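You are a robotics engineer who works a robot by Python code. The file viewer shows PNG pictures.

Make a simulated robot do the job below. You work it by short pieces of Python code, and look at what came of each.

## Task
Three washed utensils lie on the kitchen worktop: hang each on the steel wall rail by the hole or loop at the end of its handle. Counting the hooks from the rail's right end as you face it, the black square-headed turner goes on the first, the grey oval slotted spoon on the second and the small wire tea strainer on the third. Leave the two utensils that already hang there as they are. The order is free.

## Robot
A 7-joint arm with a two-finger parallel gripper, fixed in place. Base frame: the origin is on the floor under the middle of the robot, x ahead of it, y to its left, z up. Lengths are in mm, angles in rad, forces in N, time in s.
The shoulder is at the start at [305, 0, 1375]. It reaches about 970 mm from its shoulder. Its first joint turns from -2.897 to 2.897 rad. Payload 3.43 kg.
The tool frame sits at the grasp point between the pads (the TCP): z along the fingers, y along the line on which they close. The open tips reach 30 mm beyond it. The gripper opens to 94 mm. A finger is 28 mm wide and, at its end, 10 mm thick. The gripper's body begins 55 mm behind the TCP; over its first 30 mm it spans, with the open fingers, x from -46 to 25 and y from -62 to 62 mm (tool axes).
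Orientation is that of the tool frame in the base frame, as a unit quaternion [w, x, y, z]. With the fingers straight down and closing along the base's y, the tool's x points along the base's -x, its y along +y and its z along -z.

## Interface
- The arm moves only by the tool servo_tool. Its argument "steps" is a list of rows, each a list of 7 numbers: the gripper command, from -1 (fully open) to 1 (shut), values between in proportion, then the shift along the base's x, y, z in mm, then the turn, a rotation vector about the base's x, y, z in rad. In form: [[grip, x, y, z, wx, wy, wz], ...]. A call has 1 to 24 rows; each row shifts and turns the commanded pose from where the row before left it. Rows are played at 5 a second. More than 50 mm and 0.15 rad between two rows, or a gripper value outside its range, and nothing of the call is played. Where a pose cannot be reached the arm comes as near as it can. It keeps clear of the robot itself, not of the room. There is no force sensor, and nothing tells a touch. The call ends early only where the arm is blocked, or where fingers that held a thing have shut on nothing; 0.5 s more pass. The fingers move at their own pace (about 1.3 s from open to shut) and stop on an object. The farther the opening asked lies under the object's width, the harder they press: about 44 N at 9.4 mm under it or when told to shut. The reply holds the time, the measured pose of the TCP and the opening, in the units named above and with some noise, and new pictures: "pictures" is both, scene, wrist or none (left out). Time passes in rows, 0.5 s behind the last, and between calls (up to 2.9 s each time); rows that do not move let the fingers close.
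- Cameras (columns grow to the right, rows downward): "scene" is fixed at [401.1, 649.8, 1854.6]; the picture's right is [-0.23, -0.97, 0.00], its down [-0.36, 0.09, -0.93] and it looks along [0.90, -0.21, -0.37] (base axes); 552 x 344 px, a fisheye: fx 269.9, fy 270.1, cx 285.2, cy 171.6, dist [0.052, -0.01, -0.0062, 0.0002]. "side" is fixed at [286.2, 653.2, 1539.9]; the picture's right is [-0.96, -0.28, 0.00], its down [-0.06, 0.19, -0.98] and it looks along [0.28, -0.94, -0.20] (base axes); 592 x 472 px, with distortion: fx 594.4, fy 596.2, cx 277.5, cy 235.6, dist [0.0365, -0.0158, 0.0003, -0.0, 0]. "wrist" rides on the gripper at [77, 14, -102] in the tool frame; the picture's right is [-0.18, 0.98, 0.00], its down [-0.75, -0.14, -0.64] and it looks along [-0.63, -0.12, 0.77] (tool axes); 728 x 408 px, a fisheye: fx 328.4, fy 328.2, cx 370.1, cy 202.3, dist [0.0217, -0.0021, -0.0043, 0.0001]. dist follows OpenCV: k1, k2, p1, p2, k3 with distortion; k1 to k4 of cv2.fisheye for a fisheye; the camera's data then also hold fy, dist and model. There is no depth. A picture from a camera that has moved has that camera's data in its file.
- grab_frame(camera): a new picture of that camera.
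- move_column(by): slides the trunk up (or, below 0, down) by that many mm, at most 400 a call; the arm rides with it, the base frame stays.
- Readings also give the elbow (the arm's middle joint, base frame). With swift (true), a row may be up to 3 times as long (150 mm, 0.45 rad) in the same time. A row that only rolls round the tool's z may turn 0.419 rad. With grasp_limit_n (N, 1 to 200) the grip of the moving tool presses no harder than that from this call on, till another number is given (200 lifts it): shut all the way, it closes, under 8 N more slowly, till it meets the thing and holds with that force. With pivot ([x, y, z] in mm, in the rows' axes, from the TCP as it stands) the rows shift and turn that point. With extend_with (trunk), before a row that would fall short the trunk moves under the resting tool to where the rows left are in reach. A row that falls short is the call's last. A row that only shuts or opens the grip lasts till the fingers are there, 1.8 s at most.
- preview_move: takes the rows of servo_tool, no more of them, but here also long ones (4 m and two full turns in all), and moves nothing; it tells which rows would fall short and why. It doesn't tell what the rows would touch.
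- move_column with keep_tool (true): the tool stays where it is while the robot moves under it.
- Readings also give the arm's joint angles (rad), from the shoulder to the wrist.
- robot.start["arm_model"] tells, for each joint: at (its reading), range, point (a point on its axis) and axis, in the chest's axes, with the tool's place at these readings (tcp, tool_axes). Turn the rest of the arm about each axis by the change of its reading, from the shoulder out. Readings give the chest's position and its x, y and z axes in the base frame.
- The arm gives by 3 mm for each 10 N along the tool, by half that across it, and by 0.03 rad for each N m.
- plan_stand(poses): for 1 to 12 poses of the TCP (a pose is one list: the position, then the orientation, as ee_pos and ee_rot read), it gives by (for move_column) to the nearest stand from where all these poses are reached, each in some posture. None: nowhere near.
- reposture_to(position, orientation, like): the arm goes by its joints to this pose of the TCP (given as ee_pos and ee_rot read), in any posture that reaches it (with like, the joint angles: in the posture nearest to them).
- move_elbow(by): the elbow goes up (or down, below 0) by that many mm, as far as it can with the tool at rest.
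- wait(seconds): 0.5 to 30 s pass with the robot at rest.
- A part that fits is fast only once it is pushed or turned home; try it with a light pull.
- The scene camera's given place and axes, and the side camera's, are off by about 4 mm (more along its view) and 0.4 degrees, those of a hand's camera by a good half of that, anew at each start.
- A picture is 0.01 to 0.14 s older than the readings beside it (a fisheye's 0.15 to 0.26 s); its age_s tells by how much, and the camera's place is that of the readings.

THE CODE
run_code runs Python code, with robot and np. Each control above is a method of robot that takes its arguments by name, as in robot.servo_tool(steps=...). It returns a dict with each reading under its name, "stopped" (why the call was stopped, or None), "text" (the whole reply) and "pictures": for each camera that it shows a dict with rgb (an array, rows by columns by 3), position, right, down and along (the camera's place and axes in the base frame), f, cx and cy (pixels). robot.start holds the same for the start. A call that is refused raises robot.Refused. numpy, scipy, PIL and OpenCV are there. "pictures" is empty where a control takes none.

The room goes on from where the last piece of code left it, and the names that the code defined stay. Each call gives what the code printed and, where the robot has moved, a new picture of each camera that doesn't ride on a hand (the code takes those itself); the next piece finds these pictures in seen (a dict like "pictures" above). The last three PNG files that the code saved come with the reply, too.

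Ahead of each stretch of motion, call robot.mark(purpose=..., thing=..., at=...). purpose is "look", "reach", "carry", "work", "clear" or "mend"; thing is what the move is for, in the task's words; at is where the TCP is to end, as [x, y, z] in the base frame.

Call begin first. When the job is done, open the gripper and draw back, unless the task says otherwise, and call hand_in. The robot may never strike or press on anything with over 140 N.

Request:
begin()

```text
The code runs in /workdir/runs/start0.
time_s: 0.0
ee_pos: [403.4, 73.6, 1569.5]
ee_rot: [-0.001, 0.0, 1.0, 0.0]
gripper_width: 93.9
joint angles: [0.483, 2.044, -0.318, 2.192, -0.312, 2.007, -0.768]
elbow: [616.8, -147.8, 1592.7]
trunk travel left (down, up): [-490.0, 0.0]
chest position: [307.9, -0.5, 1373.6]
chest axes: [[1.0, 0.0, -0.0014], [0.0, 1.0, 0.0], [0.0014, 0.0, 1.0]]
at 0 s; pictures: scene, side
```

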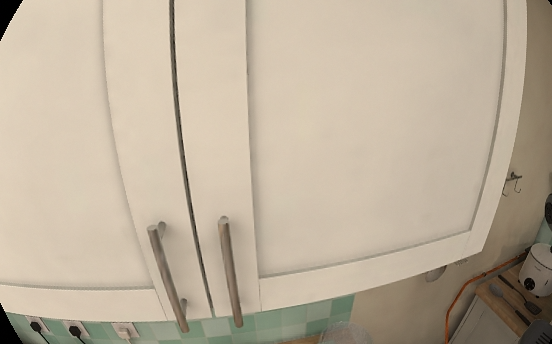

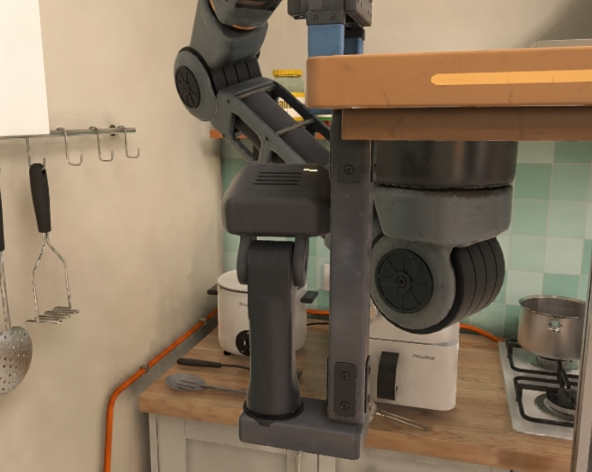

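```python
import numpy as np, cv2, json
from PIL import Image
print({k:(v if k!='pictures' else list(v)) for k,v in robot.start.items()})
def save(p,name,scale=2,crop=None):
    im=p['rgb'] if isinstance(p,dict) else p
    if crop: im=im[crop[1]:crop[3],crop[0]:crop[2]]
    Image.fromarray(im).resize((int(im.shape[1]*scale),int(im.shape[0]*scale)),Image.LANCZOS).save(name)
P0={}
for c in ['scene','side','wrist']:
    r=robot.grab_frame(camera=c)
    P0[c]=r['pictures'][c]
    print(c,{k:v for k,v in P0[c].items() if k!='rgb'})
    save(P0[c],c+'.png',2)
```

```text
{'stopped': None, 'text': 'time_s: 0.0\nee_pos: [403.4, 73.6, 1569.5]\nee_rot: [-0.001, 0.0, 1.0, 0.0]\ngripper_width: 93.9\njoint angles: [0.483, 2.044, -0.318, 2.192, -0.312, 2.007, -0.768]\nelbow: [616.8, -147.8, 1592.7]\ntrunk travel left (down, up): [-490.0, 0.0]\nchest position: [307.9, -0.5, 1373.6]\nchest axes: [[1.0, 0.0, -0.0014], [0.0, 1.0, 0.0], [0.0014, 0.0, 1.0]]', 'time_s': 0.0, 'ee_pos': [403.4, 73.6, 1569.5], 'ee_rot': [-0.001, 0.0, 1.0, 0.0], 'gripper_width': 93.9, 'joint angles': [0.483, 2.044, -0.318, 2.192, -0.312, 2.007, -0.768], 'elbow': [616.8, -147.8, 1592.7], 'trunk travel left (down, up)': [-490.0, 0.0], 'chest position': [307.9, -0.5, 1373.6], 'chest axes': [[1.0, 0.0, -0.0014], [0.0, 1.0, 0.0], [0.0014, 0.0, 1.0]], 'pictures': ['scene', 'wrist', 'side'], 'arm_model': {'at': [0.48433, 2.04343, -0.31695, 2.19213, -0.31154, 2.00765, -0.76794], 'range': [[-2.86234, 2.86234], [-1.46608, 2.16421], [-2.56563, 2.56563], [0.03491, 2.56563], [-2.86234, 2.86234], [-2.00713, 2.00713], [-3.00197, 3.00197]], 'point': [[-2.0, 0.0, 101.3], [-1.9, 0.0, 1.3], [93.3, -50.1, 56.4], [306.0, -148.4, 218.1], [250.9, -78.8, 300.0], [92.4, 74.1, 402.5], [92.6, 74.1, 332.5]], 'axis': [[0.0014, 0.0, -1.0],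 [-0.4656, -0.885, -0.0007], [0.7874, -0.4146, 0.4563], [-0.5683, -0.7749, 0.2767], [-0.6526, 0.6293, 0.422], [-0.6946, -0.7194, -0.0012], [0.0018, 0.0, -1.0]], 'slides': [False, False, False, False, False, False, False], 'tcp': [92.8, 74.1, 197.5], 'tool_axes': [[-1.0, -0.0001, -0.0018], [-0.0001, 1.0, 0.0], [0.0018, 0.0, -1.0]]}}
scene {'position': array([ 401.1,  649.8, 1854.6]), 'right': array([-0.2282, -0.9736,  0.    ]), 'down': array([-0.3631,  0.0851, -0.9278]), 'along': array([ 0.9034, -0.2117, -0.373 ]), 'f': 269.9, 'cx': 285.2, 'cy': 171.6, 'fy': 270.1, 'dist': array([ 0.052 , -0.01  , -0.0062,  0.0002]), 'model': 'fisheye', 'age_s': 0.188}
side {'position': array([ 286.2,  653.2, 1539.9]), 'right': array([-0.9587, -0.2845,  0.    ]), 'down': array([-0.0558,  0.1881, -0.9806]), 'along': array([ 0.279 , -0.9401, -0.1962]), 'f': 594.4, 'cx': 277.5, 'cy': 235.6, 'fy': 596.2, 'dist': array([ 0.0365, -0.0158,  0.0003, -0.    ,  0.    ]), 'model': 'radial', 'age_s': 0.045}
wrist {'position': array([ 325. ,   88.8, 1671.2]), 'right': array([ 1.838e-01,  9.829e-01, -7.000e-04]), 'down': array([ 0.7546, -0.1407,  0.641 ]), 'along': array([ 0.6299, -0.1184, -0.7676]), 'f': 328.4, 'cx': 370.1, 'cy': 202.3, 'fy': 328.2, 'dist': array([ 0.0217, -0.0021, -0.0043,  0.0001]), 'model': 'fisheye', 'age_s': 0.217}
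at 0 s; pictures: scene.png, side.png, wrist.png
```

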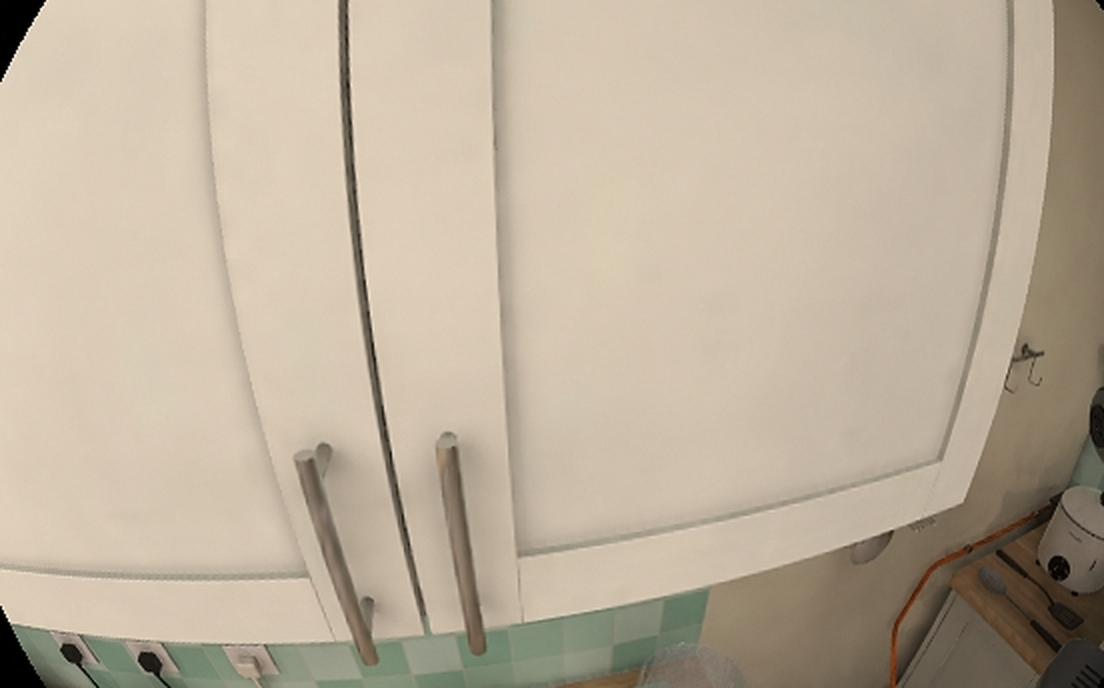

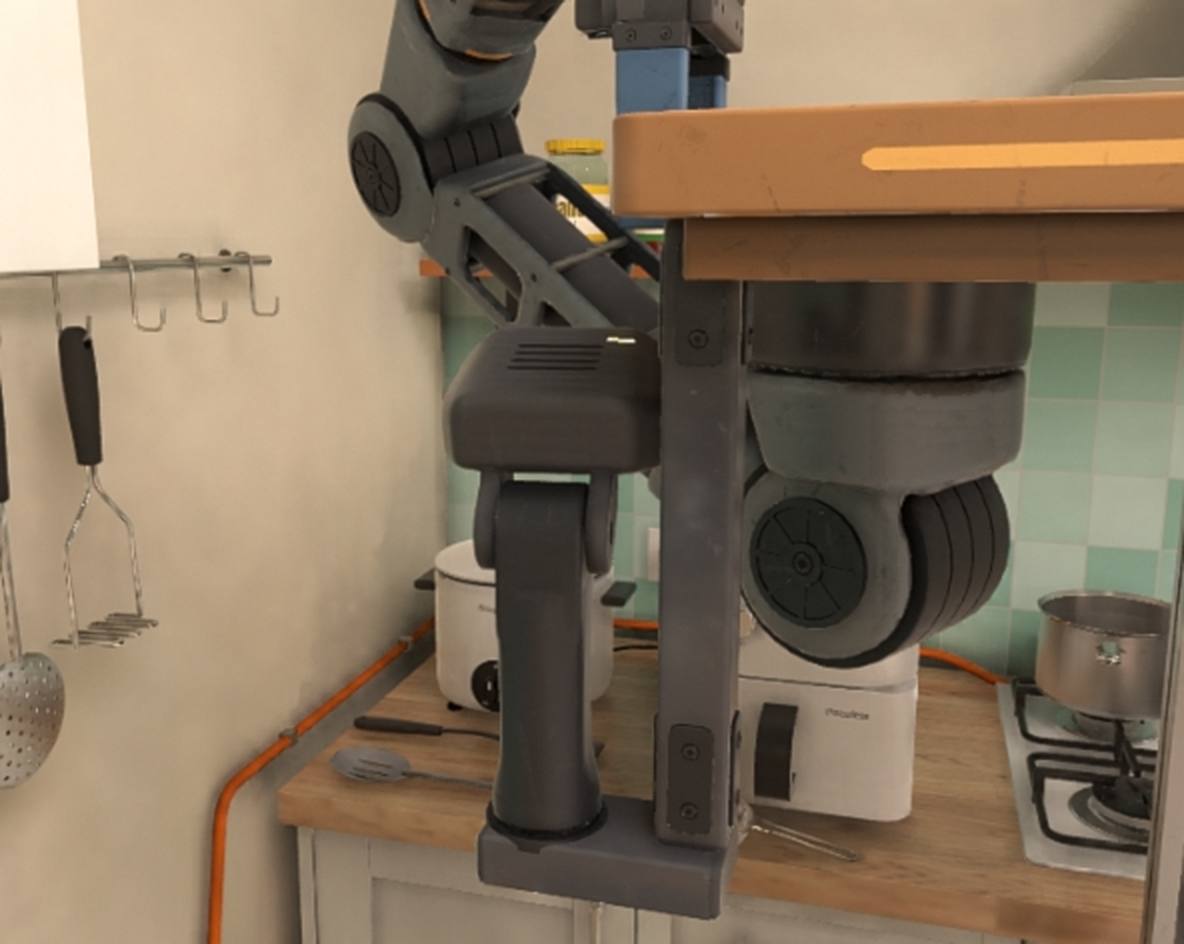

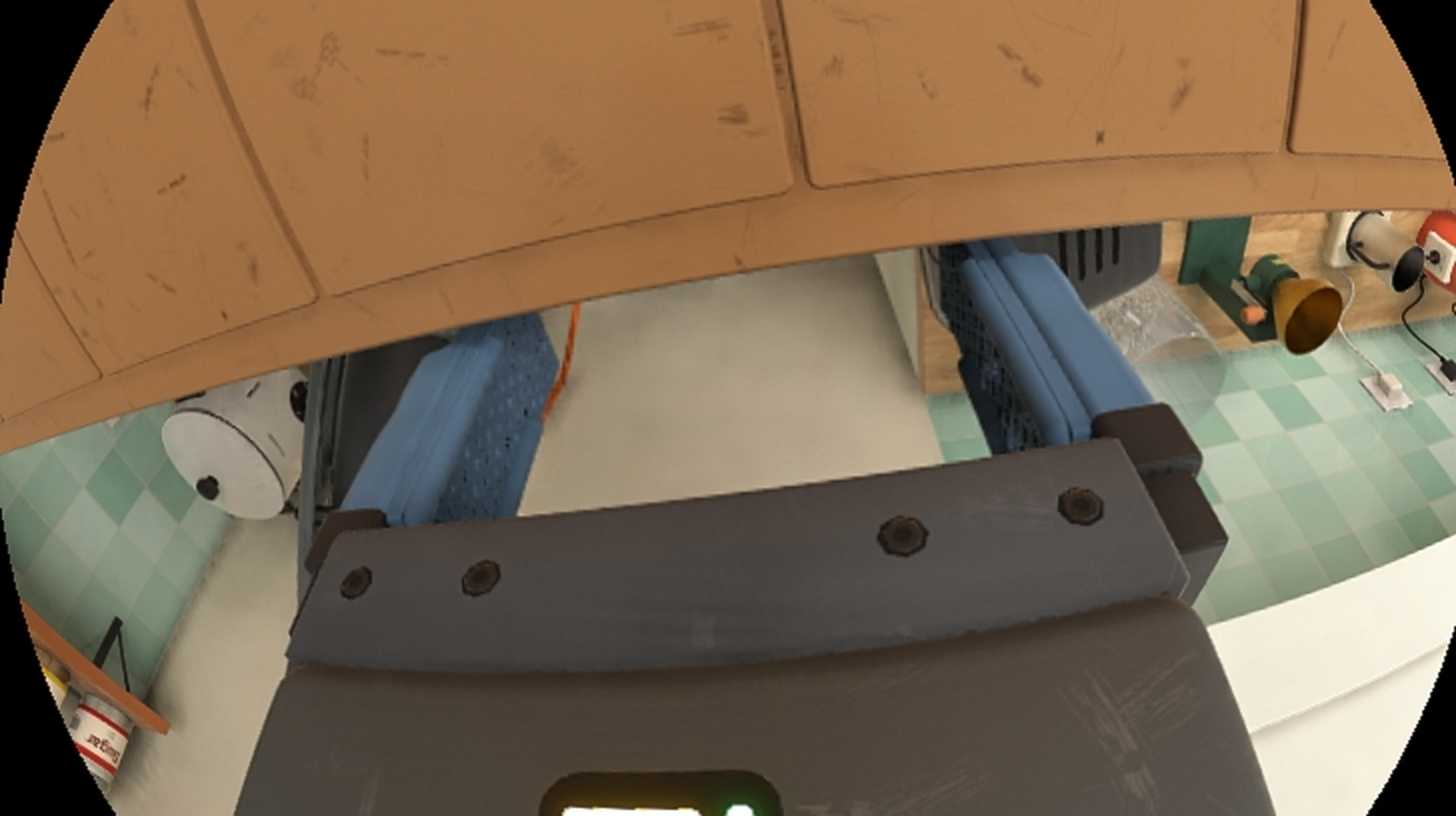

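```python
from scipy.spatial.transform import Rotation as Rot
def KD(p): return np.array([[p['f'],0,p['cx']],[0,p['fy'],p['cy']],[0,0,1.]]),np.array(p['dist'],float)
def RC(p):
    R=np.stack([p['right'],p['down'],p['along']],1).astype(float); u,s,vt=np.linalg.svd(R); return u@vt
def ray(p,uv):
    K,D=KD(p); pts=np.array(uv,float).reshape(-1,1,2)
    if p['model']=='fisheye':
        x=(pts[:,0,0]-K[0,2])/K[0,0]; y=(pts[:,0,1]-K[1,2])/K[1,1]; td=np.hypot(x,y); t=td.copy()
        for _ in range(20):
            f=t*(1+D[0]*t**2+D[1]*t**4+D[2]*t**6+D[3]*t**8)-td
            t-=f/(1+3*D[0]*t**2+5*D[1]*t**4+7*D[2]*t**6+9*D[3]*t**8)
        s=np.sin(t)/np.maximum(td,1e-9); d=np.stack([x*s,y*s,np.cos(t)],1)
    else:
        n=cv2.undistortPoints(pts,K,D)[:,0]; d=np.c_[n,np.ones(len(n))]; d/=np.linalg.norm(d,axis=1)[:,None]
    d=d@RC(p).T
    return d[0] if np.ndim(uv)==1 else d
def proj(p,X):
    K,D=KD(p); Xc=(np.array(X,float).reshape(-1,3)-p['position'])@RC(p)
    if p['model']=='fisheye':
        r=np.hypot(Xc[:,0],Xc[:,1]); t=np.arctan2(r,Xc[:,2]); td=t*(1+D[0]*t**2+D[1]*t**4+D[2]*t**6+D[3]*t**8)
        uv=np.stack([K[0,0]*td*Xc[:,0]/np.maximum(r,1e-9)+K[0,2],K[1,1]*td*Xc[:,1]/np.maximum(r,1e-9)+K[1,2]],1)
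    else: uv=cv2.projectPoints(Xc,np.zeros(3),np.zeros(3),K,D)[0][:,0]
    return uv[0] if np.ndim(X)==1 else uv
def tri(obs):
    A=np.zeros((3,3));b=np.zeros(3)
    for p,uv in obs:
        d=ray(p,uv);M=np.eye(3)-np.outer(d,d);A+=M;b+=M@p['position']
    X=np.linalg.solve(A,b)
    return X.round(1),[ (proj(p,X)-uv).round(1).tolist() for p,uv in obs]
def onplane(p,uv,ax,val):
    d=ray(p,uv); return (p['position']+d*(val-p['position'][ax])/d[ax]).round(1)
def avg(cam,n=8):
    ims=[robot.grab_frame(camera=cam)['pictures'][cam] for _ in range(n)]
    p=dict(ims[-1]); p['rgb']=np.mean([i['rgb'].astype(float) for i in ims],0).round().astype(np.uint8)
    for k in ['position','right','down','along']: p[k]=np.mean([i[k] for i in ims],0)
    return p
from PIL import ImageDraw
def zoom(p,name,box,s=6,pts=None,step=10,gain=1.0,lines=None):
    im=p['rgb'][box[1]:box[3],box[0]:box[2]]
    if gain!=1: im=(255*(im/255.)**(1/gain)).astype(np.uint8)
    I=Image.fromarray(im).resize((im.shape[1]*s,im.shape[0]*s),Image.BICUBIC); d=ImageDraw.Draw(I)
    f=lambda u,v:((u-box[0]+.5)*s,(v-box[1]+.5)*s)
    for u in range(-(-box[0]//step)*step,box[2],step):
        x,_=f(u,0); d.line([(x,0),(x,7)],fill=(255,0,0)); d.text((x+2,7),str(u),fill=(255,0,0))
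    for v in range(-(-box[1]//step)*step,box[3],step):
        _,y=f(0,v); d.line([(0,y),(7,y)],fill=(255,0,0)); d.text((9,y-5),str(v),fill=(255,0,0))
    if pts is not None:
        for q in pts:
            x,y=f(*q); d.ellipse([x-2,y-2,x+2,y+2],outline=(0,255,0))
    if lines is not None:
        for L in lines: d.line([f(*q) for q in L],fill=(255,0,255))
    I.save(name)
S0=avg('side');C0=avg('scene')
print(robot.grab_frame(camera='side')['text'])
zoom(S0,'a.png',(0,105,160,205),8)
zoom(C0,'b.png',(420,150,552,344),6)
zoom(S0,'c.png',(120,300,470,472),4,step=20)
```

```text
taken
at 0 s; pictures: a.png, b.png, c.png
```

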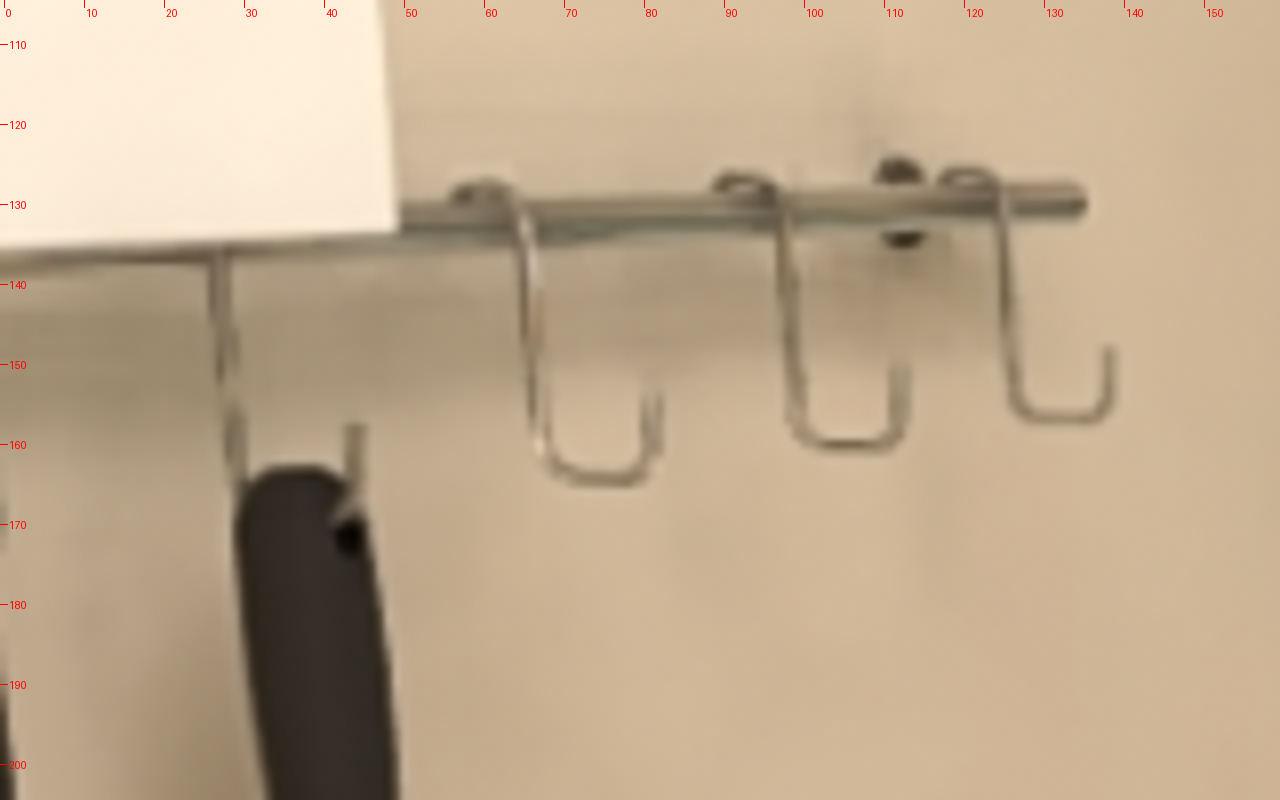

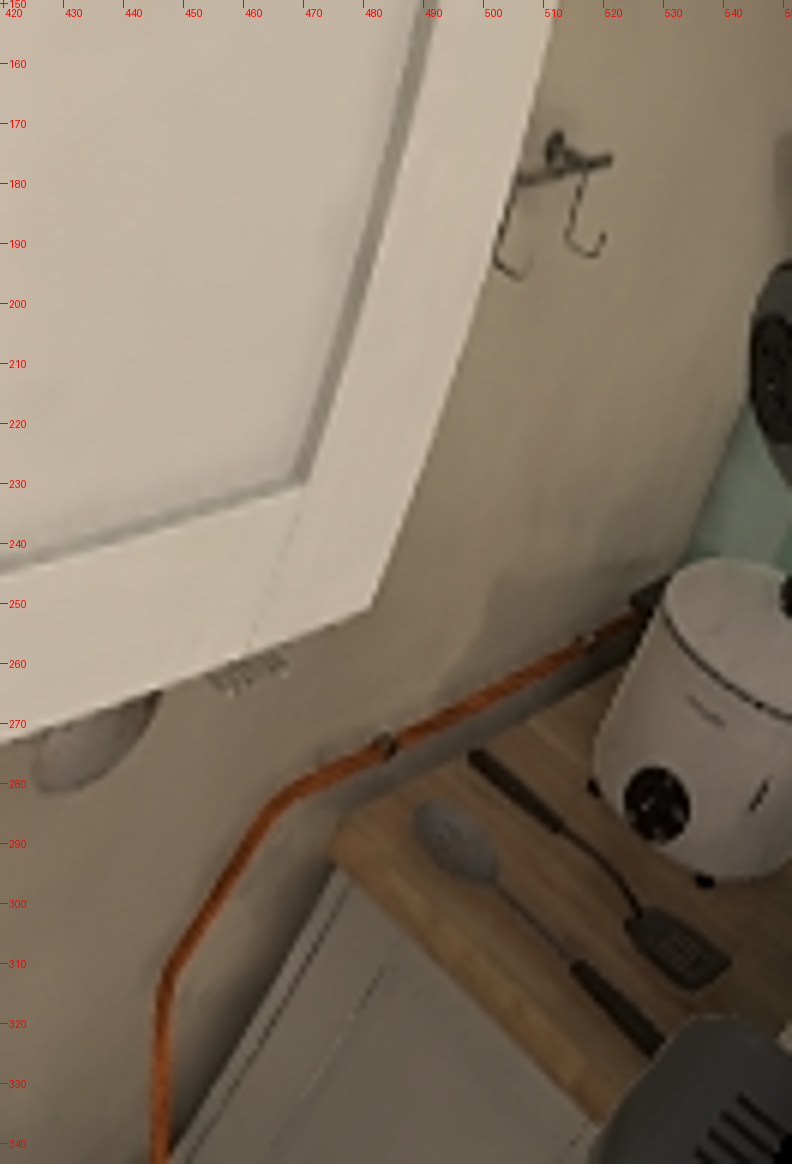

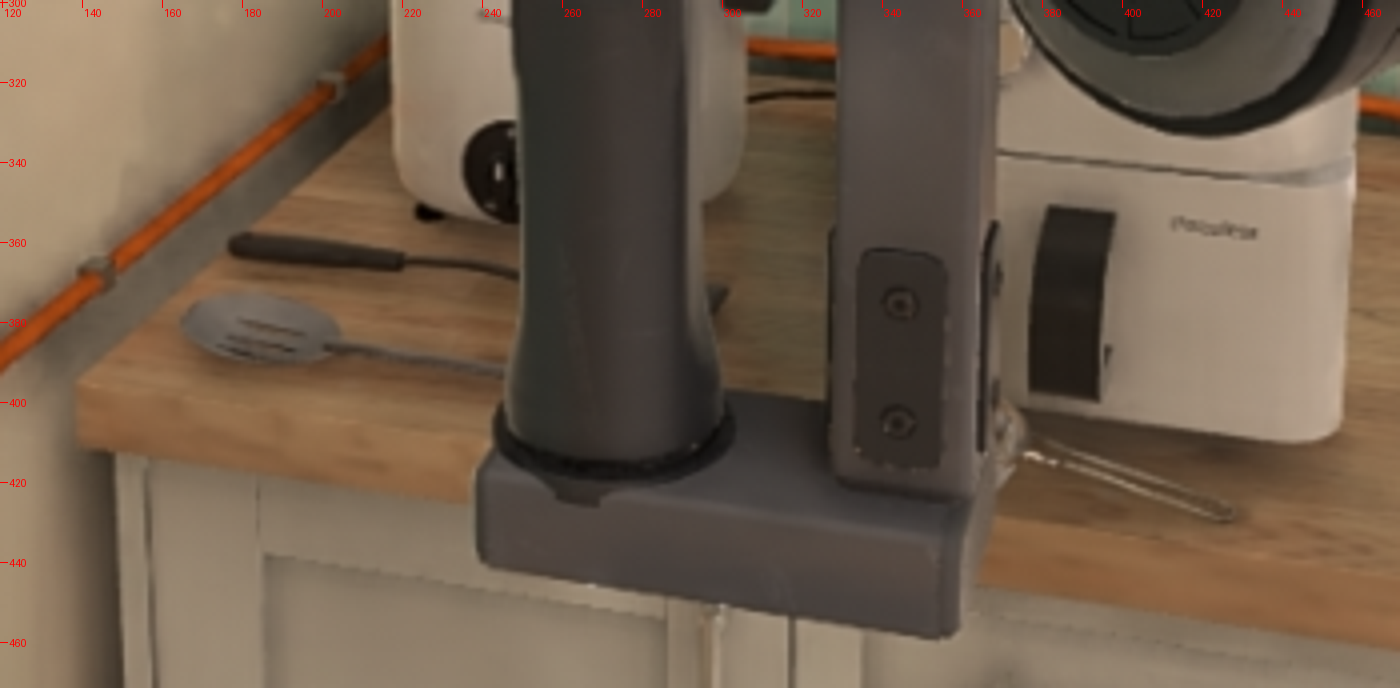

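```python
T=lambda a,b:tri([(S0,np.array(a)),(C0,np.array(b))])
print('rail end',T((135,129.7),(521.3,176)))
print('hook1 tip',T((138,147.7),(520,188)))
print('hook1 bottom',T((132,156.8),(516,191.2)))
print('hook2 tip',T((112,150),(507.5,192)))
print('hook2 bottom',T((105.5,160),(503.8,194.8)))
print('mount',T((112,129.7),(512,174.5)))
print('worktop corner',T((139,395),(474.5,289)))
print('turner handle end',T((177,360),(498,275)))
print('turner handle neck',T((220,364.7),(513,287.5)))
print('spoon neck',T((204,386),(501.5,296)))
print('spoon tip',T((165,379),(489,284)))
print('cab corner',T((49,133.5),(481.3,250.5)))
print('clip',T((143.5,367.5),(483.5,274)))
print('foot',T((226,352.5),(518.3,280.5)))
print('masher',T((70,313),(465,260)))
for z in (860,880,900):
  print(z,[onplane(S0,uv,2,z) for uv in [(139,395),(465,450),(428,428),(375,413),(452,408),(368,400)]])
```

```text
rail end (array([ 958.4, -513.1, 1509.7]), [[-2.0, 0.6], [1.0, 0.0]])
hook1 tip (array([ 925.9, -466.5, 1474.2]), [[-1.7, 0.5], [0.8, 0.0]])
hook1 bottom (array([ 937.1, -459.9, 1455.6]), [[-1.7, 0.5], [0.8, 0.0]])
hook2 tip (array([ 919.6, -354. , 1475. ]), [[-2.8, 0.8], [1.3, 0.0]])
hook2 bottom (array([ 934.4, -355.5, 1456. ]), [[-2.1, 0.6], [1.0, 0.0]])
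mount (array([ 984.4, -467.1, 1510.7]), [[-1.4, 0.4], [0.6, 0.0]])
worktop corner (array([ 918.1, -408.2,  948.4]), [[-2.1, 0.9], [0.9, 0.1]])
turner handle end (array([ 941. , -645.1,  929.8]), [[-0.6, 0.2], [0.3, 0.0]])
turner handle neck (array([ 825.8, -651.6,  928.5]), [[-0.6, 0.2], [0.3, 0.0]])
spoon neck (array([ 822.5, -543. ,  921.3]), [[-0.8, 0.3], [0.3, 0.0]])
spoon tip (array([ 916.7, -531.8,  931.7]), [[-0.6, 0.3], [0.3, 0.0]])
cab corner (array([ 669. ,  153.3, 1522.2]), [[-3.1, 0.8], [1.3, 0.1]])
clip (array([ 977.4, -540.4,  949.3]), [[-0.7, 0.3], [0.3, 0.0]])
foot (array([ 847.2, -744.3,  921.3]), [[-1.0, 0.4], [0.5, 0.1]])
masher (array([ 912.4, -191.4, 1205.7]), [[-0.4, 0.2], [0.2, 0.0]])
860 [array([1009.8, -572.3,  860. ]), array([ 235.1, -544.5,  860. ]), array([ 312.5, -613.2,  860. ]), array([ 434., -647.,  860.]), array([ 262.2, -725. ,  860. ]), array([ 458.8, -707.1,  860. ])]
880 [array([ 988.5, -536.2,  880. ]), array([ 236.6, -509.3,  880. ]), array([ 311.7, -575.9,  880. ]), array([ 429.7, -608.8,  880. ]), array([ 262.9, -684.5,  880. ]), array([ 453.7, -667.1,  880. ])]
900 [array([ 967.2, -500.2,  900. ]), array([ 238.1, -474.1,  900. ]), array([ 310.9, -538.7,  900. ]), array([ 425.3, -570.5,  900. ]), array([ 263.6, -643.9,  900. ]), array([ 448.7, -627.1,  900. ])]
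at 0 s; pictures: none, as the robot has not moved
```

```python
AM=robot.start['arm_model']
q_at=np.array(AM['at']);PT=np.array(AM['point']);AX=np.array(AM['axis']);AX/=np.linalg.norm(AX,axis=1)[:,None];RG=np.array(AM['range'])
CH=np.array(robot.start['chest position']);CHR=np.array(robot.start['chest axes']).T
def fk(q,dz=0):
    R=np.eye(3);t=np.zeros(3);pts=[]
    for i in range(7):
        pts.append(R@PT[i]+t)
        Ri=Rot.from_rotvec(AX[i]*(q[i]-q_at[i])).as_matrix(); ti=PT[i]-Ri@PT[i]
        t=R@ti+t;R=R@Ri
    p=R@np.array(AM['tcp'])+t; Rt=R@np.array(AM['tool_axes']).T
    o=CH+[0,0,dz]
    return CHR@p+o,CHR@Rt,np.array(pts)@CHR.T+o
from scipy.optimize import least_squares
def ik(p,R,q0,dz=0,w=0.5):
    def f(q):
        a,b,_=fk(q,dz); return np.r_[a-p,300*Rot.from_matrix(b@R.T).as_rotvec(),w*(q-q0)]
    s=least_squares(f,np.clip(q0,RG[:,0]+1e-3,RG[:,1]-1e-3),bounds=(RG[:,0],RG[:,1])); return s.x,np.linalg.norm(s.fun[:6])
def q2R(q): return Rot.from_quat([q[1],q[2],q[3],q[0]]).as_matrix()
def R2q(R): q=Rot.from_matrix(R).as_quat(); return [float(q[3]),float(q[0]),float(q[1]),float(q[2])]
def ori(yaw,tilt,lean=0):
    # yaw: heading (deg) of handle end / tool +x ; tilt: fingers swung from straight down toward that heading; lean about heading
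    R0=np.array([[1,0,0],[0,-1,0],[0,0,-1.]])
    return (Rot.from_euler('z',yaw,degrees=True)*Rot.from_euler('x',lean,degrees=True)*Rot.from_euler('y',-tilt,degrees=True)).as_matrix()@R0
print(fk(np.array(robot.start['joint angles']))[0], ori(0,30).round(2))
W0=P0['wrist']
print('vent',tri([(S0,np.array((280,178))),(W0,np.array((545,122))),(C0,np.array((541,340)))]))
for y in (100,150,200): print(y,[onplane(S0,uv,1,y) for uv in [(240,440),(358,458),(307,57),(307,108),(224,215)]])
print('left worktop',[onplane(W0,uv,2,918) for uv in [(460,125),(463,197),(590,180)]])
for name,p,R in [('spoon',(640,-545,928),ori(180,25)),('turner30',(880,-648,928),ori(0,30)),('turner lean',(870,-648,928),ori(0,30,-15)),('strainer',(350,-520,925),ori(165,25)),('thread1',(870,-460,1490),ori(0,30)),('hang1',(940,-460,1400),ori(0,115)),('thread3',(870,-270,1490),ori(0,30)),('hang3',(940,-270,1400),ori(0,115))]:
    print(name,robot.plan_stand(poses=[list(p)+R2q(R)])['text'])
```

```text
[ 400.86893083   74.05828697 1570.93341671] [[ 0.87  0.    0.5 ]
 [ 0.   -1.    0.  ]
 [ 0.5   0.   -0.87]]
vent (array([ 431.3,  187.8, 1487.6]), [[-10.6, 3.4], [-0.1, 3.5], [4.6, 2.3]])
100 [array([ 492.6,  100. , 1197.6]), array([ 364.8,  100. , 1199. ]), array([ 422.1,  100. , 1592.8]), array([ 421.6,  100. , 1547.3]), array([ 506.7,  100. , 1442.4])]
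150 [array([ 474. ,  150. , 1228.5]), array([ 357.7,  150. , 1229.8]), array([ 409.8,  150. , 1588.1]), array([ 409.4,  150. , 1546.7]), array([ 486.8,  150. , 1451.2])]
200 [array([ 455.3,  200. , 1259.5]), array([ 350.6,  200. , 1260.6]), array([ 397.5,  200. , 1583.3]), array([ 397.1,  200. , 1546. ]), array([ 466.9,  200. , 1460. ])]
left worktop [array([729.7, 249. , 918. ]), array([974.1, 252.5, 918. ]), array([981.5, 698.5, 918. ])]
spoon by: -200.0
turner30 by: None
turner lean by: None
strainer by: 0.0
thread1 by: 0.0
hang1 by: 0.0
thread3 by: 0.0
hang3 by: 0.0
at 0 s; pictures: scene, side
```

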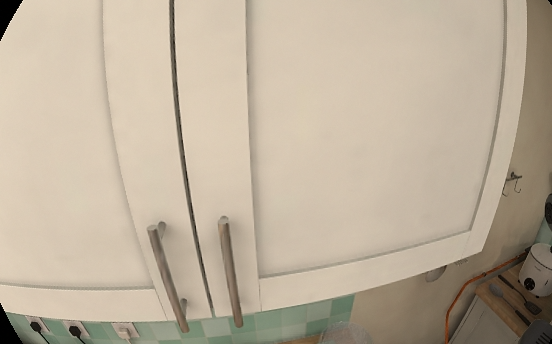

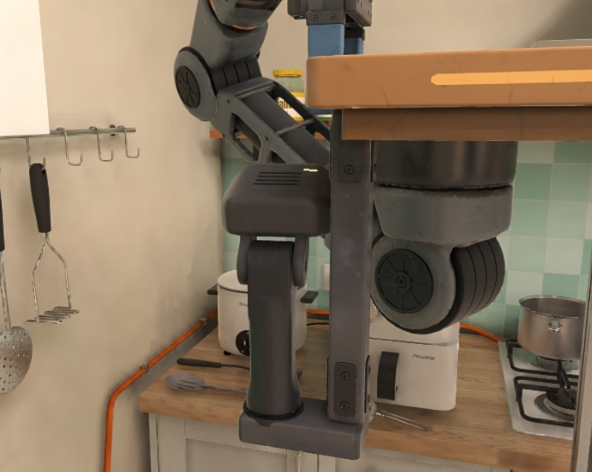

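```python
from scipy.interpolate import CubicSpline, PchipInterpolator
from scipy.spatial.transform import Slerp, RotationSpline
ST={'r':robot.start,'grip':-1.0}
def cur(): return np.array(ST['r']['ee_pos'],float),q2R(ST['r']['ee_rot'])
def gcmd(w): return float(np.clip(1-2*w/94.,-1,1))
def path(wps,start=None,v=45,w=0.13,ease=True):
    p0,R0=start if start is not None else cur()
    P=np.array([p0]+[np.array(a,float) for a,_ in wps]);Rs=Rot.from_matrix(np.array([R0]+[b for _,b in wps]))
    seg=[max(np.linalg.norm(P[i+1]-P[i])/v,(Rs[i+1]*Rs[i].inv()).magnitude()/w,1e-3) for i in range(len(wps))]
    s=np.r_[0,np.cumsum(seg)]
    fp=PchipInterpolator(s,P); fr=Slerp(s,Rs)
    u=np.linspace(0,s[-1],600); pp=fp(u); rr=fr(u)
    c=np.r_[0,np.cumsum(np.maximum(np.linalg.norm(np.diff(pp,axis=0),axis=1)/v,(rr[1:]*rr[:-1].inv()).magnitude()/w))]
    n=1
    while True:
        wt=np.ones(n)
        if ease and n>=3: wt[0]=wt[-1]=0.5
        if wt.sum()>=c[-1]: break
        n+=1
    uu=np.interp(np.cumsum(wt)/wt.sum()*c[-1],c,u)
    return [(p0,R0)]+[(fp(x),fr(min(x,s[-1])).as_matrix()) for x in uu]
def rows(ps,grip=None):
    g0=ST['grip']; g1=g0 if grip is None else grip; n=len(ps)-1
    return [[float(g1)]+[float(x) for x in np.r_[ps[i+1][0]-ps[i][0],Rot.from_matrix(ps[i+1][1]@ps[i][1].T).as_rotvec()]] for i in range(n)]
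def show(r):
    print('t',r['time_s'],'pos',r['ee_pos'],'rot',r['ee_rot'],'w',r['gripper_width'],'q',r['joint angles'],'elb',r['elbow'],'chest',r['chest position'],'stopped',r['stopped'])
def play(rw,**kw):
    for i in range(0,len(rw),24):
        r=robot.servo_tool(steps=rw[i:i+24],**kw); ST['r']=r; ST['grip']=rw[min(i+23,len(rw)-1)][0]; show(r)
        if r['stopped']: print(r['text']); break
    return r
def prev(rw):
    print(len(rw),robot.preview_move(steps=rw[:24])['text'])
ps=path([((540,20,1575),ori(180,0)),((660,-200,1470),ori(180,0)),((690,-400,1300),ori(180,5))])
prev(rows(ps))
q=np.array(robot.start['joint angles'])
for p,R in ps:
    q,e=ik(p,R,q); print(p.round(),q.round(2),round(e,1),fk(q)[2][3].round())
```

```text
17 would fall short: row 3, 4, 6, 7, 8, 9, 10, 11, 12, 13, 14, 16 (row 3: the arm would meet the robot's body; short by 34.0 mm and 0.0 rad; another posture of the arm reaches the last pose; with extend_with the robot looks for a place from which the rows are in reach)
[ 403.   74. 1570.] [ 0.49  2.04 -0.32  2.19 -0.32  2.01 -0.78] 0.0 [ 614. -151. 1590.]
[ 424.   69. 1571.] [ 0.64  2.05 -0.36  2.17 -0.36  2.01 -0.96] 0.0 [ 589. -192. 1592.]
[ 466.   57. 1574.] [ 0.84  2.06 -0.45  2.13 -0.44  2.01 -1.26] 0.0 [ 544. -242. 1596.]
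[ 506.   41. 1575.] [ 0.98  2.07 -0.54  2.08 -0.52  2.01 -1.49] 0.0 [ 511. -269. 1598.]
[ 542.   18. 1575.] [ 1.08  2.08 -0.62  2.03 -0.59  2.01 -1.69] 0.0 [ 483. -287. 1600.]
[ 572.  -12. 1568.] [ 1.17  2.07 -0.68  1.99 -0.66  2.01 -1.86] 0.0 [ 461. -303. 1595.]
[ 596.  -46. 1555.] [ 1.24  2.04 -0.74  1.98 -0.73  2.01 -1.99] 0.0 [ 444. -319. 1583.]
[ 615.  -81. 1539.] [ 1.29  2.   -0.8   1.97 -0.8   2.01 -2.11] 0.0 [ 430. -334. 1568.]
[ 632. -116. 1520.] [ 1.34  1.96 -0.85  1.95 -0.88  2.01 -2.22] 0.0 [ 419. -347. 1551.]
[ 646. -151. 1499.] [ 1.38  1.91 -0.91  1.94 -0.96  2.01 -2.32] 0.0 [ 408. -359. 1533.]
[ 657. -187. 1478.] [ 1.41  1.87 -0.95  1.91 -1.04  2.01 -2.42] 0.0 [ 397. -369. 1514.]
[ 665. -223. 1455.] [ 1.44  1.82 -1.01  1.89 -1.11  2.01 -2.52] 0.0 [ 388. -378. 1496.]
[ 673. -257. 1430.] [ 1.47  1.78 -1.06  1.85 -1.18  2.01 -2.62] 0.0 [ 381. -385. 1478.]
[ 679. -291. 1404.] [ 1.48  1.74 -1.11  1.81 -1.26  2.01 -2.71] 0.0 [ 376. -390. 1459.]
[ 684. -323. 1376.] [ 1.5   1.7  -1.16  1.76 -1.34  2.   -2.8 ] 0.0 [ 371. -394. 1442.]
[ 688. -355. 1346.] [ 1.51  1.66 -1.21  1.71 -1.41  1.98 -2.89] 0.0 [ 368. -397. 1425.]
[ 690. -385. 1316.] [ 1.52  1.63 -1.26  1.65 -1.47  1.95 -2.98] 0.0 [ 365. -399. 1410.]
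[ 690. -400. 1300.] [ 1.5   1.55 -1.22  1.63 -1.56  2.01 -3.  ] 4.2 [ 370. -400. 1381.]
at 0 s; pictures: scene, side
```

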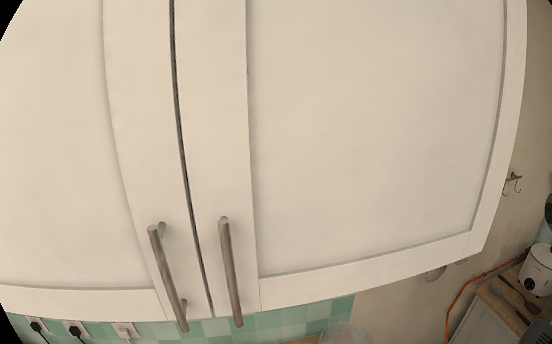

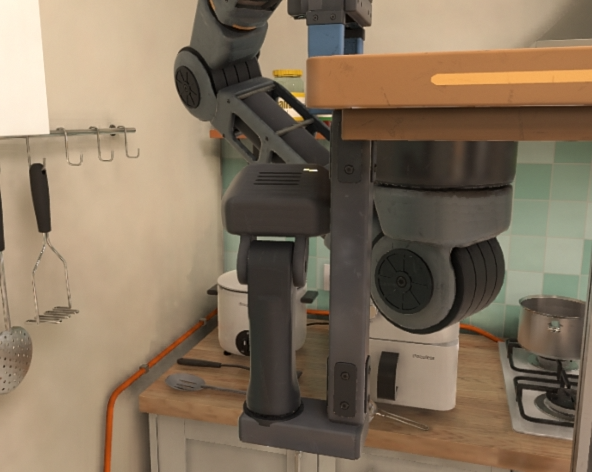

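```python
def RA(a,t):
    K=np.array([[0,-a[2],a[1]],[a[2],0,-a[0]],[-a[1],a[0],0]]);return np.eye(3)+np.sin(t)*K+(1-np.cos(t))*K@K
# zero configuration
R=np.eye(3);t=np.zeros(3);PZ=[];AZ=[]
for i in range(7):
    PZ.append(R@PT[i]+t);AZ.append(R@AX[i]);Ri=RA(AX[i],-q_at[i]);t=R@(PT[i]-Ri@PT[i])+t;R=R@Ri
PZ=np.array(PZ);AZ=np.array(AZ);TZ=R@np.array(AM['tcp'])+t;RZ=R@np.array(AM['tool_axes']).T
print(PZ.round(1),AZ.round(2),TZ.round(1),RZ.round(2))
q4s=np.linspace(0.21,RG[3,1],400);Wq=np.array([PZ[3]+RA(AZ[3],a)@(PZ[5]-PZ[3])-PZ[1] for a in q4s]);Dq=np.linalg.norm(Wq,axis=1)
print(Dq.max())
```

```text
[[-2.000e+00  0.000e+00  1.013e+02]
 [-1.900e+00 -0.000e+00  1.300e+00]
 [-1.800e+00  0.000e+00 -1.196e+02]
 [ 3.760e+01  0.000e+00 -4.015e+02]
 [-1.200e+00 -0.000e+00 -5.159e+02]
 [-8.000e-01  0.000e+00 -7.588e+02]
 [-7.000e-01  1.000e-01 -8.288e+02]] [[ 0.  0. -1.]
 [ 0. -1. -0.]
 [ 0.  0. -1.]
 [ 0. -1. -0.]
 [ 0.  0. -1.]
 [-0. -1. -0.]
 [ 0.  0. -1.]] [-5.000e-01  1.000e-01 -9.638e+02] [[-1. -0.  0.]
 [-0.  1.  0.]
 [-0.  0. -1.]]
764.1039350896472
at 0 s; pictures: none, as the robot has not moved
```

```python
SH=np.array([306.,-0.5,1375.]);Zm=np.array([0,0,-1.]);Ym=np.array([0,-1.,0]);E0=np.array([39.2,0,-402.8]);F0=np.array([-39.,0,-357.3]);RZ=np.diag([-1.,1,-1])
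Wq=np.array([E0+RA(Ym,a)@F0 for a in q4s]);Dq=np.linalg.norm(Wq,axis=1)
wrap=lambda a:(a+np.pi)%(2*np.pi)-np.pi
def iks(p,R,dz=0,q3s=np.linspace(-2.55,2.55,52),m=0.0):
    W=np.array(p)-205*R[:,2]-SH-[0,0,dz];D=np.linalg.norm(W);out=[]
    if D>Dq[0] or D<Dq[-1]: return out
    q4=np.interp(-D,-Dq,q4s);w=E0+RA(Ym,q4)@F0
    for q3 in q3s:
        u=RA(Zm,q3)@w; r=np.hypot(u[0],u[2])
        if abs(W[2])>r: continue
        a0=np.arctan2(u[0],-u[2])
        for sg in (1,-1):
            q2=wrap(sg*np.arccos(-W[2]/r)-a0); v=RA(Ym,q2)@u
            q1=wrap(np.arctan2(v[1],v[0])-np.arctan2(W[1],W[0]))
            R3=RA(Zm,q1)@RA(Ym,q2)@RA(Zm,q3);M=(R3@RA(Ym,q4)).T@R@RZ.T
            b=np.arccos(np.clip(M[2,2],-1,1));a=np.arctan2(M[1,2],M[0,2]);c=np.arctan2(M[2,1],-M[2,0])
            for qq in ([-a,-b,-c],[wrap(np.pi-a),b,wrap(np.pi-c)]):
                q=np.array([q1,q2,q3,q4]+qq)
                if np.all(q>RG[:,0]+m)&np.all(q<RG[:,1]-m): out.append((q,SH+[0,0,dz]+R3@E0))
    return out
np.set_printoptions(suppress=True,linewidth=160)
for name,p,R,dz in [('look',(690,-420,1250),ori(180,10),0),('spoon',(640,-545,928),ori(180,25),-200),('turner',(850,-640,928),ori(0,35,-20),-250),('strainer',(350,-520,925),ori(165,25),0),('thread2',(870,-360,1490),ori(0,30),0),('hang2',(940,-360,1400),ori(0,115),0),('thread2low',(870,-360,1490),ori(0,45),-150)]:
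    print(name)
    for q,e in iks(p,R,dz,np.array([-2.4,-1.6,-.8,0,.8,1.6,2.4])):
        if q[1]>0: print('  ',q.round(2),e.round())
```

```text
look
   [ 1.51  1.77 -1.6   1.55  1.77 -1.72  0.03] [ 367. -393. 1453.]
   [ 0.06  1.77  1.6   1.55 -1.94 -1.54 -1.6 ] [ 698.  -62. 1453.]
   [0.06 1.77 1.6  1.55 1.2  1.54 1.54] [ 698.  -62. 1453.]
spoon
   [ 1.25  1.87 -2.4   1.09  2.1  -1.45 -0.43] [ 455. -366. 1266.]
   [ 1.25  1.87 -2.4   1.09 -1.04  1.45  2.71] [ 455. -366. 1266.]
   [ 1.43  1.49 -1.6   1.09  1.36 -1.92 -0.35] [ 402. -392. 1140.]
   [ 1.43  1.49 -1.6   1.09 -1.78  1.92  2.79] [ 402. -392. 1140.]
   [ 0.55  1.1   0.8   1.09 -1.21 -2.   -1.48] [ 608. -220. 1018.]
   [0.55 1.1  0.8  1.09 1.93 2.   1.66] [ 608. -220. 1018.]
   [ 0.4   1.49  1.6   1.09 -1.94 -1.54 -1.47] [ 660. -193. 1140.]
   [0.4  1.49 1.6  1.09 1.2  1.54 1.67] [ 660. -193. 1140.]
   [ 0.57  1.87  2.4   1.09 -2.76 -1.21 -1.14] [ 622. -237. 1266.]
   [0.57 1.87 2.4  1.09 0.38 1.21 2.01] [ 622. -237. 1266.]
turner
   [ 1.21  1.82 -2.4   0.87  2.57 -0.5   2.26] [ 471. -363. 1198.]
   [ 1.21  1.82 -2.4   0.87 -0.57  0.5  -0.88] [ 471. -363. 1198.]
   [ 1.35  1.52 -1.6   0.87  1.57 -0.83  2.55] [ 433. -384. 1105.]
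   [ 1.35  1.52 -1.6   0.87 -1.57  0.83 -0.6 ] [ 433. -384. 1105.]
   [ 1.23  1.22 -0.8   0.87  0.89 -1.17  2.4 ] [ 463. -356. 1013.]
   [ 1.23  1.22 -0.8   0.87 -2.25  1.17 -0.74] [ 463. -356. 1013.]
   [ 0.94  1.11  0.    0.87  0.31 -1.35  2.12] [ 529. -305.  980.]
   [ 0.94  1.11  0.    0.87 -2.83  1.35 -1.02] [ 529. -305.  980.]
   [ 0.65  1.22  0.8   0.87 -0.29 -1.36  1.79] [ 598. -257. 1013.]
   [ 0.65  1.22  0.8   0.87  2.85  1.36 -1.35] [ 598. -257. 1013.]
   [ 0.53  1.52  1.6   0.87 -0.95 -1.14  1.48] [ 633. -238. 1105.]
   [ 0.53  1.52  1.6   0.87  2.19  1.14 -1.66] [ 633. -238. 1105.]
   [ 0.67  1.82  2.4   0.87 -1.65 -0.79  1.36] [ 602. -267. 1198.]
   [ 0.67  1.82  2.4   0.87  1.49  0.79 -1.78] [ 602. -267. 1198.]
strainer
   [ 1.83  1.62 -2.4   1.47  1.66 -1.19 -0.15] [ 227. -397. 1366.]
   [ 1.83  1.62 -2.4   1.47 -1.48  1.19  3.  ] [ 227. -397. 1366.]
   [ 2.12  1.01 -1.6   1.47  0.86 -1.9  -0.37] [ 163. -311. 1159.]
   [ 2.12  1.01 -1.6   1.47 -2.29  1.9   2.77] [ 163. -311. 1159.]
   [ 0.81  0.55  0.8   1.47 -0.86 -1.9  -1.53] [ 446. -189. 1046.]
   [0.81 0.55 0.8  1.47 2.29 1.9  1.61] [ 446. -189. 1046.]
   [ 0.56  1.01  1.6   1.47 -1.44 -1.4  -1.75] [ 573. -215. 1159.]
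   [0.56 1.01 1.6  1.47 1.7  1.4  1.39] [ 573. -215. 1159.]
   [ 0.85  1.62  2.4   1.47 -2.41 -0.69 -1.46] [ 554. -320. 1366.]
   [0.85 1.62 2.4  1.47 0.73 0.69 1.69] [ 554. -320. 1366.]
thread2
   [ 1.14  1.63 -0.8   1.29 -1.81  1.81  0.08] [ 500. -352. 1427.]
hang2
   [ 1.16  2.06 -2.4   1.64 -0.95 -1.18 -0.  ] [ 477. -329. 1539.]
   [ 1.44  1.45 -1.6   1.64 -1.31 -0.5  -0.42] [ 396. -392. 1326.]
   [ 1.44  1.45 -1.6   1.64  1.83  0.5   2.72] [ 396. -392. 1326.]
   [ 1.2   0.86 -0.8   1.64  1.38 -0.21  2.56] [ 451. -291. 1134.]
   [ 1.2   0.86 -0.8   1.64 -1.77  0.21 -0.58] [ 451. -291. 1134.]
   [ 0.68  0.7   0.    1.64  1.25 -0.64  2.29] [ 533. -182. 1093.]
   [ 0.68  0.7   0.    1.64 -1.89  0.64 -0.85] [ 533. -182. 1093.]
   [ 0.16  0.86  0.8   1.64  1.04 -1.05  2.04] [ 621.  -78. 1134.]
   [ 0.16  0.86  0.8   1.64 -2.1   1.05 -1.1 ] [ 621.  -78. 1134.]
   [-0.09  1.45  1.6   1.64  0.56 -1.56  1.54] [ 708.   -4. 1326.]
   [-0.09  1.45  1.6   1.64 -2.58  1.56 -1.6 ] [ 708.   -4. 1326.]
   [ 0.19  2.06  2.4   1.64 -0.16 -1.71  0.81] [ 663.  -96. 1539.]
thread2low
   [ 1.17  1.88 -0.8   1.11 -1.64  1.61  0.04] [ 478. -335. 1375.]
at 0 s; pictures: none, as the robot has not moved
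```

```python
pL=np.array([680,-470,1170.]);RL=ori(185,10)
sol=[(q,e) for q,e in iks(pL,RL,0,np.linspace(-2.5,-1.5,11)) if q[1]>0 and q[5]>0]
for q,e in sol: print(q.round(2),e.round())
q0=np.array(robot.start['joint angles']);q1=sol[len(sol)//2][0]
for s in np.linspace(0,1,11):
    p,R,J=fk(q0+(q1-q0)*s);print(p.round(),R[:,2].round(2),J[3].round(),J[5].round())
```

```text
[ 1.24  2.14 -2.5   1.45 -0.78  1.07  2.71] [ 445. -329. 1565.]
[ 1.29  2.1  -2.4   1.45 -0.87  1.12  2.76] [ 432. -341. 1554.]
[ 1.34  2.06 -2.3   1.45 -0.96  1.18  2.81] [ 420. -352. 1540.]
[ 1.38  2.01 -2.2   1.45 -1.04  1.24  2.85] [ 407. -363. 1525.]
[ 1.42  1.95 -2.1   1.45 -1.13  1.3   2.89] [ 396. -373. 1506.]
[ 1.46  1.89 -2.    1.45 -1.22  1.38  2.92] [ 385. -382. 1485.]
[ 1.49  1.82 -1.9   1.45 -1.31  1.46  2.94] [ 376. -389. 1462.]
[ 1.51  1.75 -1.8   1.45 -1.4   1.54  2.96] [ 369. -396. 1436.]
[ 1.52  1.67 -1.7   1.45 -1.49  1.63  2.97] [ 364. -400. 1409.]
[ 1.53  1.59 -1.6   1.45 -1.58  1.72  2.98] [ 362. -401. 1381.]
[ 1.53  1.51 -1.5   1.45 -1.67  1.81  2.97] [ 363. -401. 1352.]
[ 401.   74. 1571.] [ 0. -0. -1.] [ 614. -148. 1591.] [ 401.   74. 1776.]
[ 445.  104. 1571.] [-0.11  0.04 -0.99] [ 606. -175. 1584.] [ 468.   97. 1774.]
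[ 505.  122. 1561.] [-0.19  0.1  -0.98] [ 594. -202. 1575.] [ 543.  101. 1761.]
[ 575.  120. 1539.] [-0.22  0.17 -0.96] [ 580. -229. 1566.] [ 620.   85. 1736.]
[ 649.   94. 1506.] [-0.21  0.23 -0.95] [ 563. -256. 1555.] [ 693.   46. 1701.]
[ 717.   42. 1462.] [-0.18  0.27 -0.95] [ 542. -282. 1544.] [ 753.  -14. 1656.]
[ 769.  -35. 1408.] [-0.13  0.27 -0.95] [ 518. -307. 1533.] [ 796.  -91. 1604.]
[ 797. -133. 1349.] [-0.09  0.23 -0.97] [ 490. -330. 1521.] [ 816. -181. 1547.]
[ 793. -244. 1286.] [-0.08  0.17 -0.98] [ 458. -351. 1509.] [ 810. -278. 1487.]
[ 754. -360. 1225.] [-0.11  0.08 -0.99] [ 423. -368. 1497.] [ 776. -376. 1428.]
[ 680. -470. 1170.] [-0.17 -0.02 -0.98] [ 385. -382. 1485.] [ 715. -467. 1372.]
at 0 s; pictures: none, as the robot has not moved
```

```python
def boxd(P,lo,hi): return np.linalg.norm(np.maximum(0,np.maximum(np.array(lo)-P,P-np.array(hi))),axis=-1)
HP=np.array([[0,62,30],[0,-62,30],[-46,62,-55],[-46,-62,-55],[25,62,-55],[25,-62,-55],[100,40,-102],[100,-15,-102],[100,14,-130],[50,0,-205],[-50,0,-205],[0,50,-205],[0,-50,-205]],float)
def chk(qa,qb):
    pa=fk(qa)[0];pb=fk(qb)[0];d=(pb-pa)/np.linalg.norm(pb-pa);dev=0;cab=1e9;mx=0
    for s in np.linspace(0,1,30):
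        p,R,J=fk(qa+(qb-qa)*s);v=p-pa;dev=max(dev,np.linalg.norm(v-np.clip(v@d,0,None)*d));H=p+HP@R.T
        cab=min(cab,boxd(H,(669,153,1522),(990,1500,2300)).min());mx=max(mx,H[:,0].max())
    return round(dev),round(cab),round(mx)
for pL,RL in [((560,-450,1200),ori(200,0)),((500,-420,1250),ori(200,0)),((560,-350,1250),ori(210,0)),((600,-350,1300),ori(230,0)),((450,-400,1250),ori(200,0))]:
    print(pL)
    for q,e in iks(pL,RL,0,np.linspace(-2.2,-1.2,6)):
        if q[1]>0 and q[5]>0: print('  ',q.round(2),e.round(),chk(q0,q))
```

```text
(560, -450, 1200)
   [ 1.82  2.1  -2.    1.86 -1.12  1.06  2.6 ] [ 253. -354. 1565.] (259, 0, 807)
   [ 1.89  1.92 -1.8   1.86 -1.29  1.26  2.68] [ 222. -375. 1503.] (244, 20, 797)
   [ 1.92  1.69 -1.6   1.86 -1.46  1.51  2.73] [ 206. -390. 1423.] (229, 32, 786)
   [ 1.9   1.46 -1.4   1.86 -1.63  1.76  2.74] [ 212. -392. 1338.] (219, 53, 776)
   [ 1.84  1.25 -1.2   1.86 -1.79  2.    2.7 ] [ 237. -383. 1263.] (214, 68, 769)
(500, -420, 1250)
   [ 2.05  2.15 -1.8   2.03 -1.11  1.15  2.6 ] [ 180. -322. 1586.] (229, 22, 761)
   [ 2.09  1.9  -1.6   2.03 -1.29  1.4   2.7 ] [ 151. -351. 1504.] (213, 47, 748)
   [ 2.07  1.63 -1.4   2.03 -1.44  1.7   2.77] [ 147. -372. 1405.] (199, 61, 736)
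   [ 2.    1.38 -1.2   2.03 -1.59  1.99  2.78] [ 173. -377. 1311.] (191, 79, 727)
(560, -350, 1250)
   [ 1.94  1.94 -1.6   2.13 -1.26  1.35  2.77] [ 207. -365. 1520.] (185, 35, 745)
   [ 1.92  1.65 -1.4   2.13 -1.42  1.68  2.84] [ 206. -391. 1412.] (169, 59, 736)
   [ 1.84  1.37 -1.2   2.13 -1.55  1.99  2.87] [ 234. -393. 1309.] (160, 71, 729)
(600, -350, 1300)
   [ 1.85  2.08 -1.6   2.01 -1.11  1.34  2.37] [ 247. -350. 1571.] (185, 24, 765)
   [ 1.83  1.81 -1.4   2.01 -1.28  1.62  2.48] [ 244. -387. 1476.] (168, 46, 754)
   [ 1.76  1.55 -1.2   2.01 -1.43  1.92  2.54] [ 268. -403. 1379.] (157, 62, 745)
(450, -400, 1250)
   [ 2.23  1.95 -1.6   2.15 -1.26  1.34  2.67] [ 107. -319. 1525.] (209, 56, 726)
   [ 2.21  1.65 -1.4   2.15 -1.41  1.67  2.75] [  97. -345. 1414.] (194, 71, 713)
   [ 2.13  1.37 -1.2   2.15 -1.54  1.99  2.78] [ 125. -356. 1309.] (186, 89, 703)
at 0 s; pictures: none, as the robot has not moved
```

```python
def jpath(Q,n=30,dz=0):
    Q=np.array(Q);s=np.r_[0,np.cumsum(np.linalg.norm(np.diff(Q,axis=0),axis=1))];f=PchipInterpolator(s,Q)
    return [fk(f(x),dz)[:2] for x in np.linspace(0,s[-1],n+1)[1:]]
Q=[q0,[0.8,1.88,-0.4,2.25,-0.4,1.95,-0.5],[1.25,1.72,-0.75,2.2,-0.8,1.9,-0.2]]
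wp=jpath(Q,10)
for p,R in wp: print(p.round(),R[:,2].round(2),R[:,0].round(2))
ps=path(wp,w=0.145);prev(rows(ps))
ps=path([((470,30,1560),ori(165,5)),((530,-80,1480),ori(130,10)),((540,-220,1380),ori(90,10))],w=0.145);prev(rows(ps))
```

```text
[ 415.   64. 1560.] [-0.03  0.02 -1.  ] [-0.98  0.17  0.04]
[ 429.   56. 1550.] [-0.06  0.05 -1.  ] [-0.94  0.33  0.07]
[ 444.   47. 1541.] [-0.08  0.08 -0.99] [-0.87  0.49  0.11]
[ 459.   38. 1533.] [-0.09  0.12 -0.99] [-0.77  0.62  0.14]
[ 476.   28. 1526.] [-0.09  0.15 -0.98] [-0.66  0.73  0.17]
[ 496.   18. 1517.] [-0.09  0.18 -0.98] [-0.52  0.83  0.2 ]
[ 517.    4. 1506.] [-0.08  0.2  -0.98] [-0.37  0.9   0.21]
[ 540.  -12. 1493.] [-0.06  0.21 -0.98] [-0.21  0.95  0.22]
[ 564.  -32. 1478.] [-0.03  0.22 -0.98] [-0.04  0.98  0.22]
[ 588.  -57. 1461.] [-0.01  0.21 -0.98] [0.13 0.97 0.2 ]
13 every row is in reach
12 every row is in reach
at 0 s; pictures: scene, side
```

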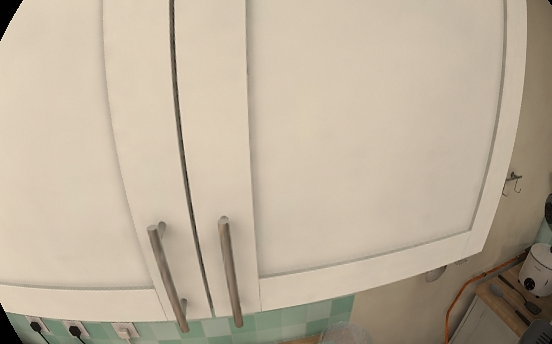

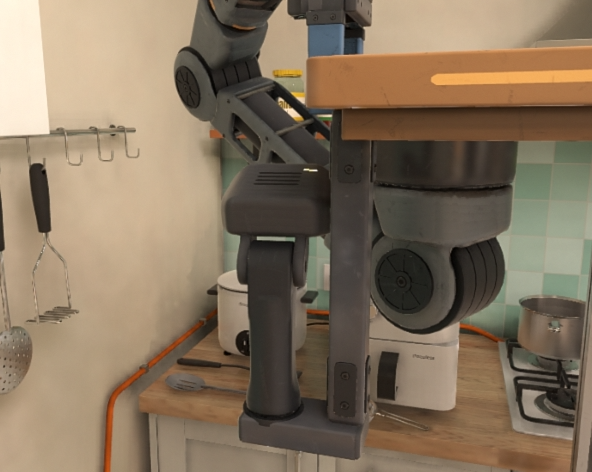

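```python
ps=path([((470,30,1560),ori(165,5)),((530,-70,1490),ori(130,10)),((565,-180,1410),ori(90,15)),((660,-390,1270),ori(-5,32))],w=0.145);rw=rows(ps)
t=robot.preview_move(steps=rw[:24])['text'];print(len(rw),t)
WP={}
if t.startswith('every'):
    robot.mark(purpose='reach',thing='grey oval slotted spoon',at=[640,-545,930])
    play(rw)
    WP['a']=avg('wrist');save(WP['a'],'w.png',2)
```

```text
24 every row is in reach
t 5.9 pos [657.0, -389.8, 1270.8] rot [0.014, 0.96, -0.043, 0.275] w 93.9 q [1.951, 1.614, -1.407, 2.077, -1.587, 1.148, 0.244] elb [189.1, -389.2, 1400.5] chest [306.3, -1.7, 1373.9] stopped None
at 6 s; pictures: scene, side, w.png
```

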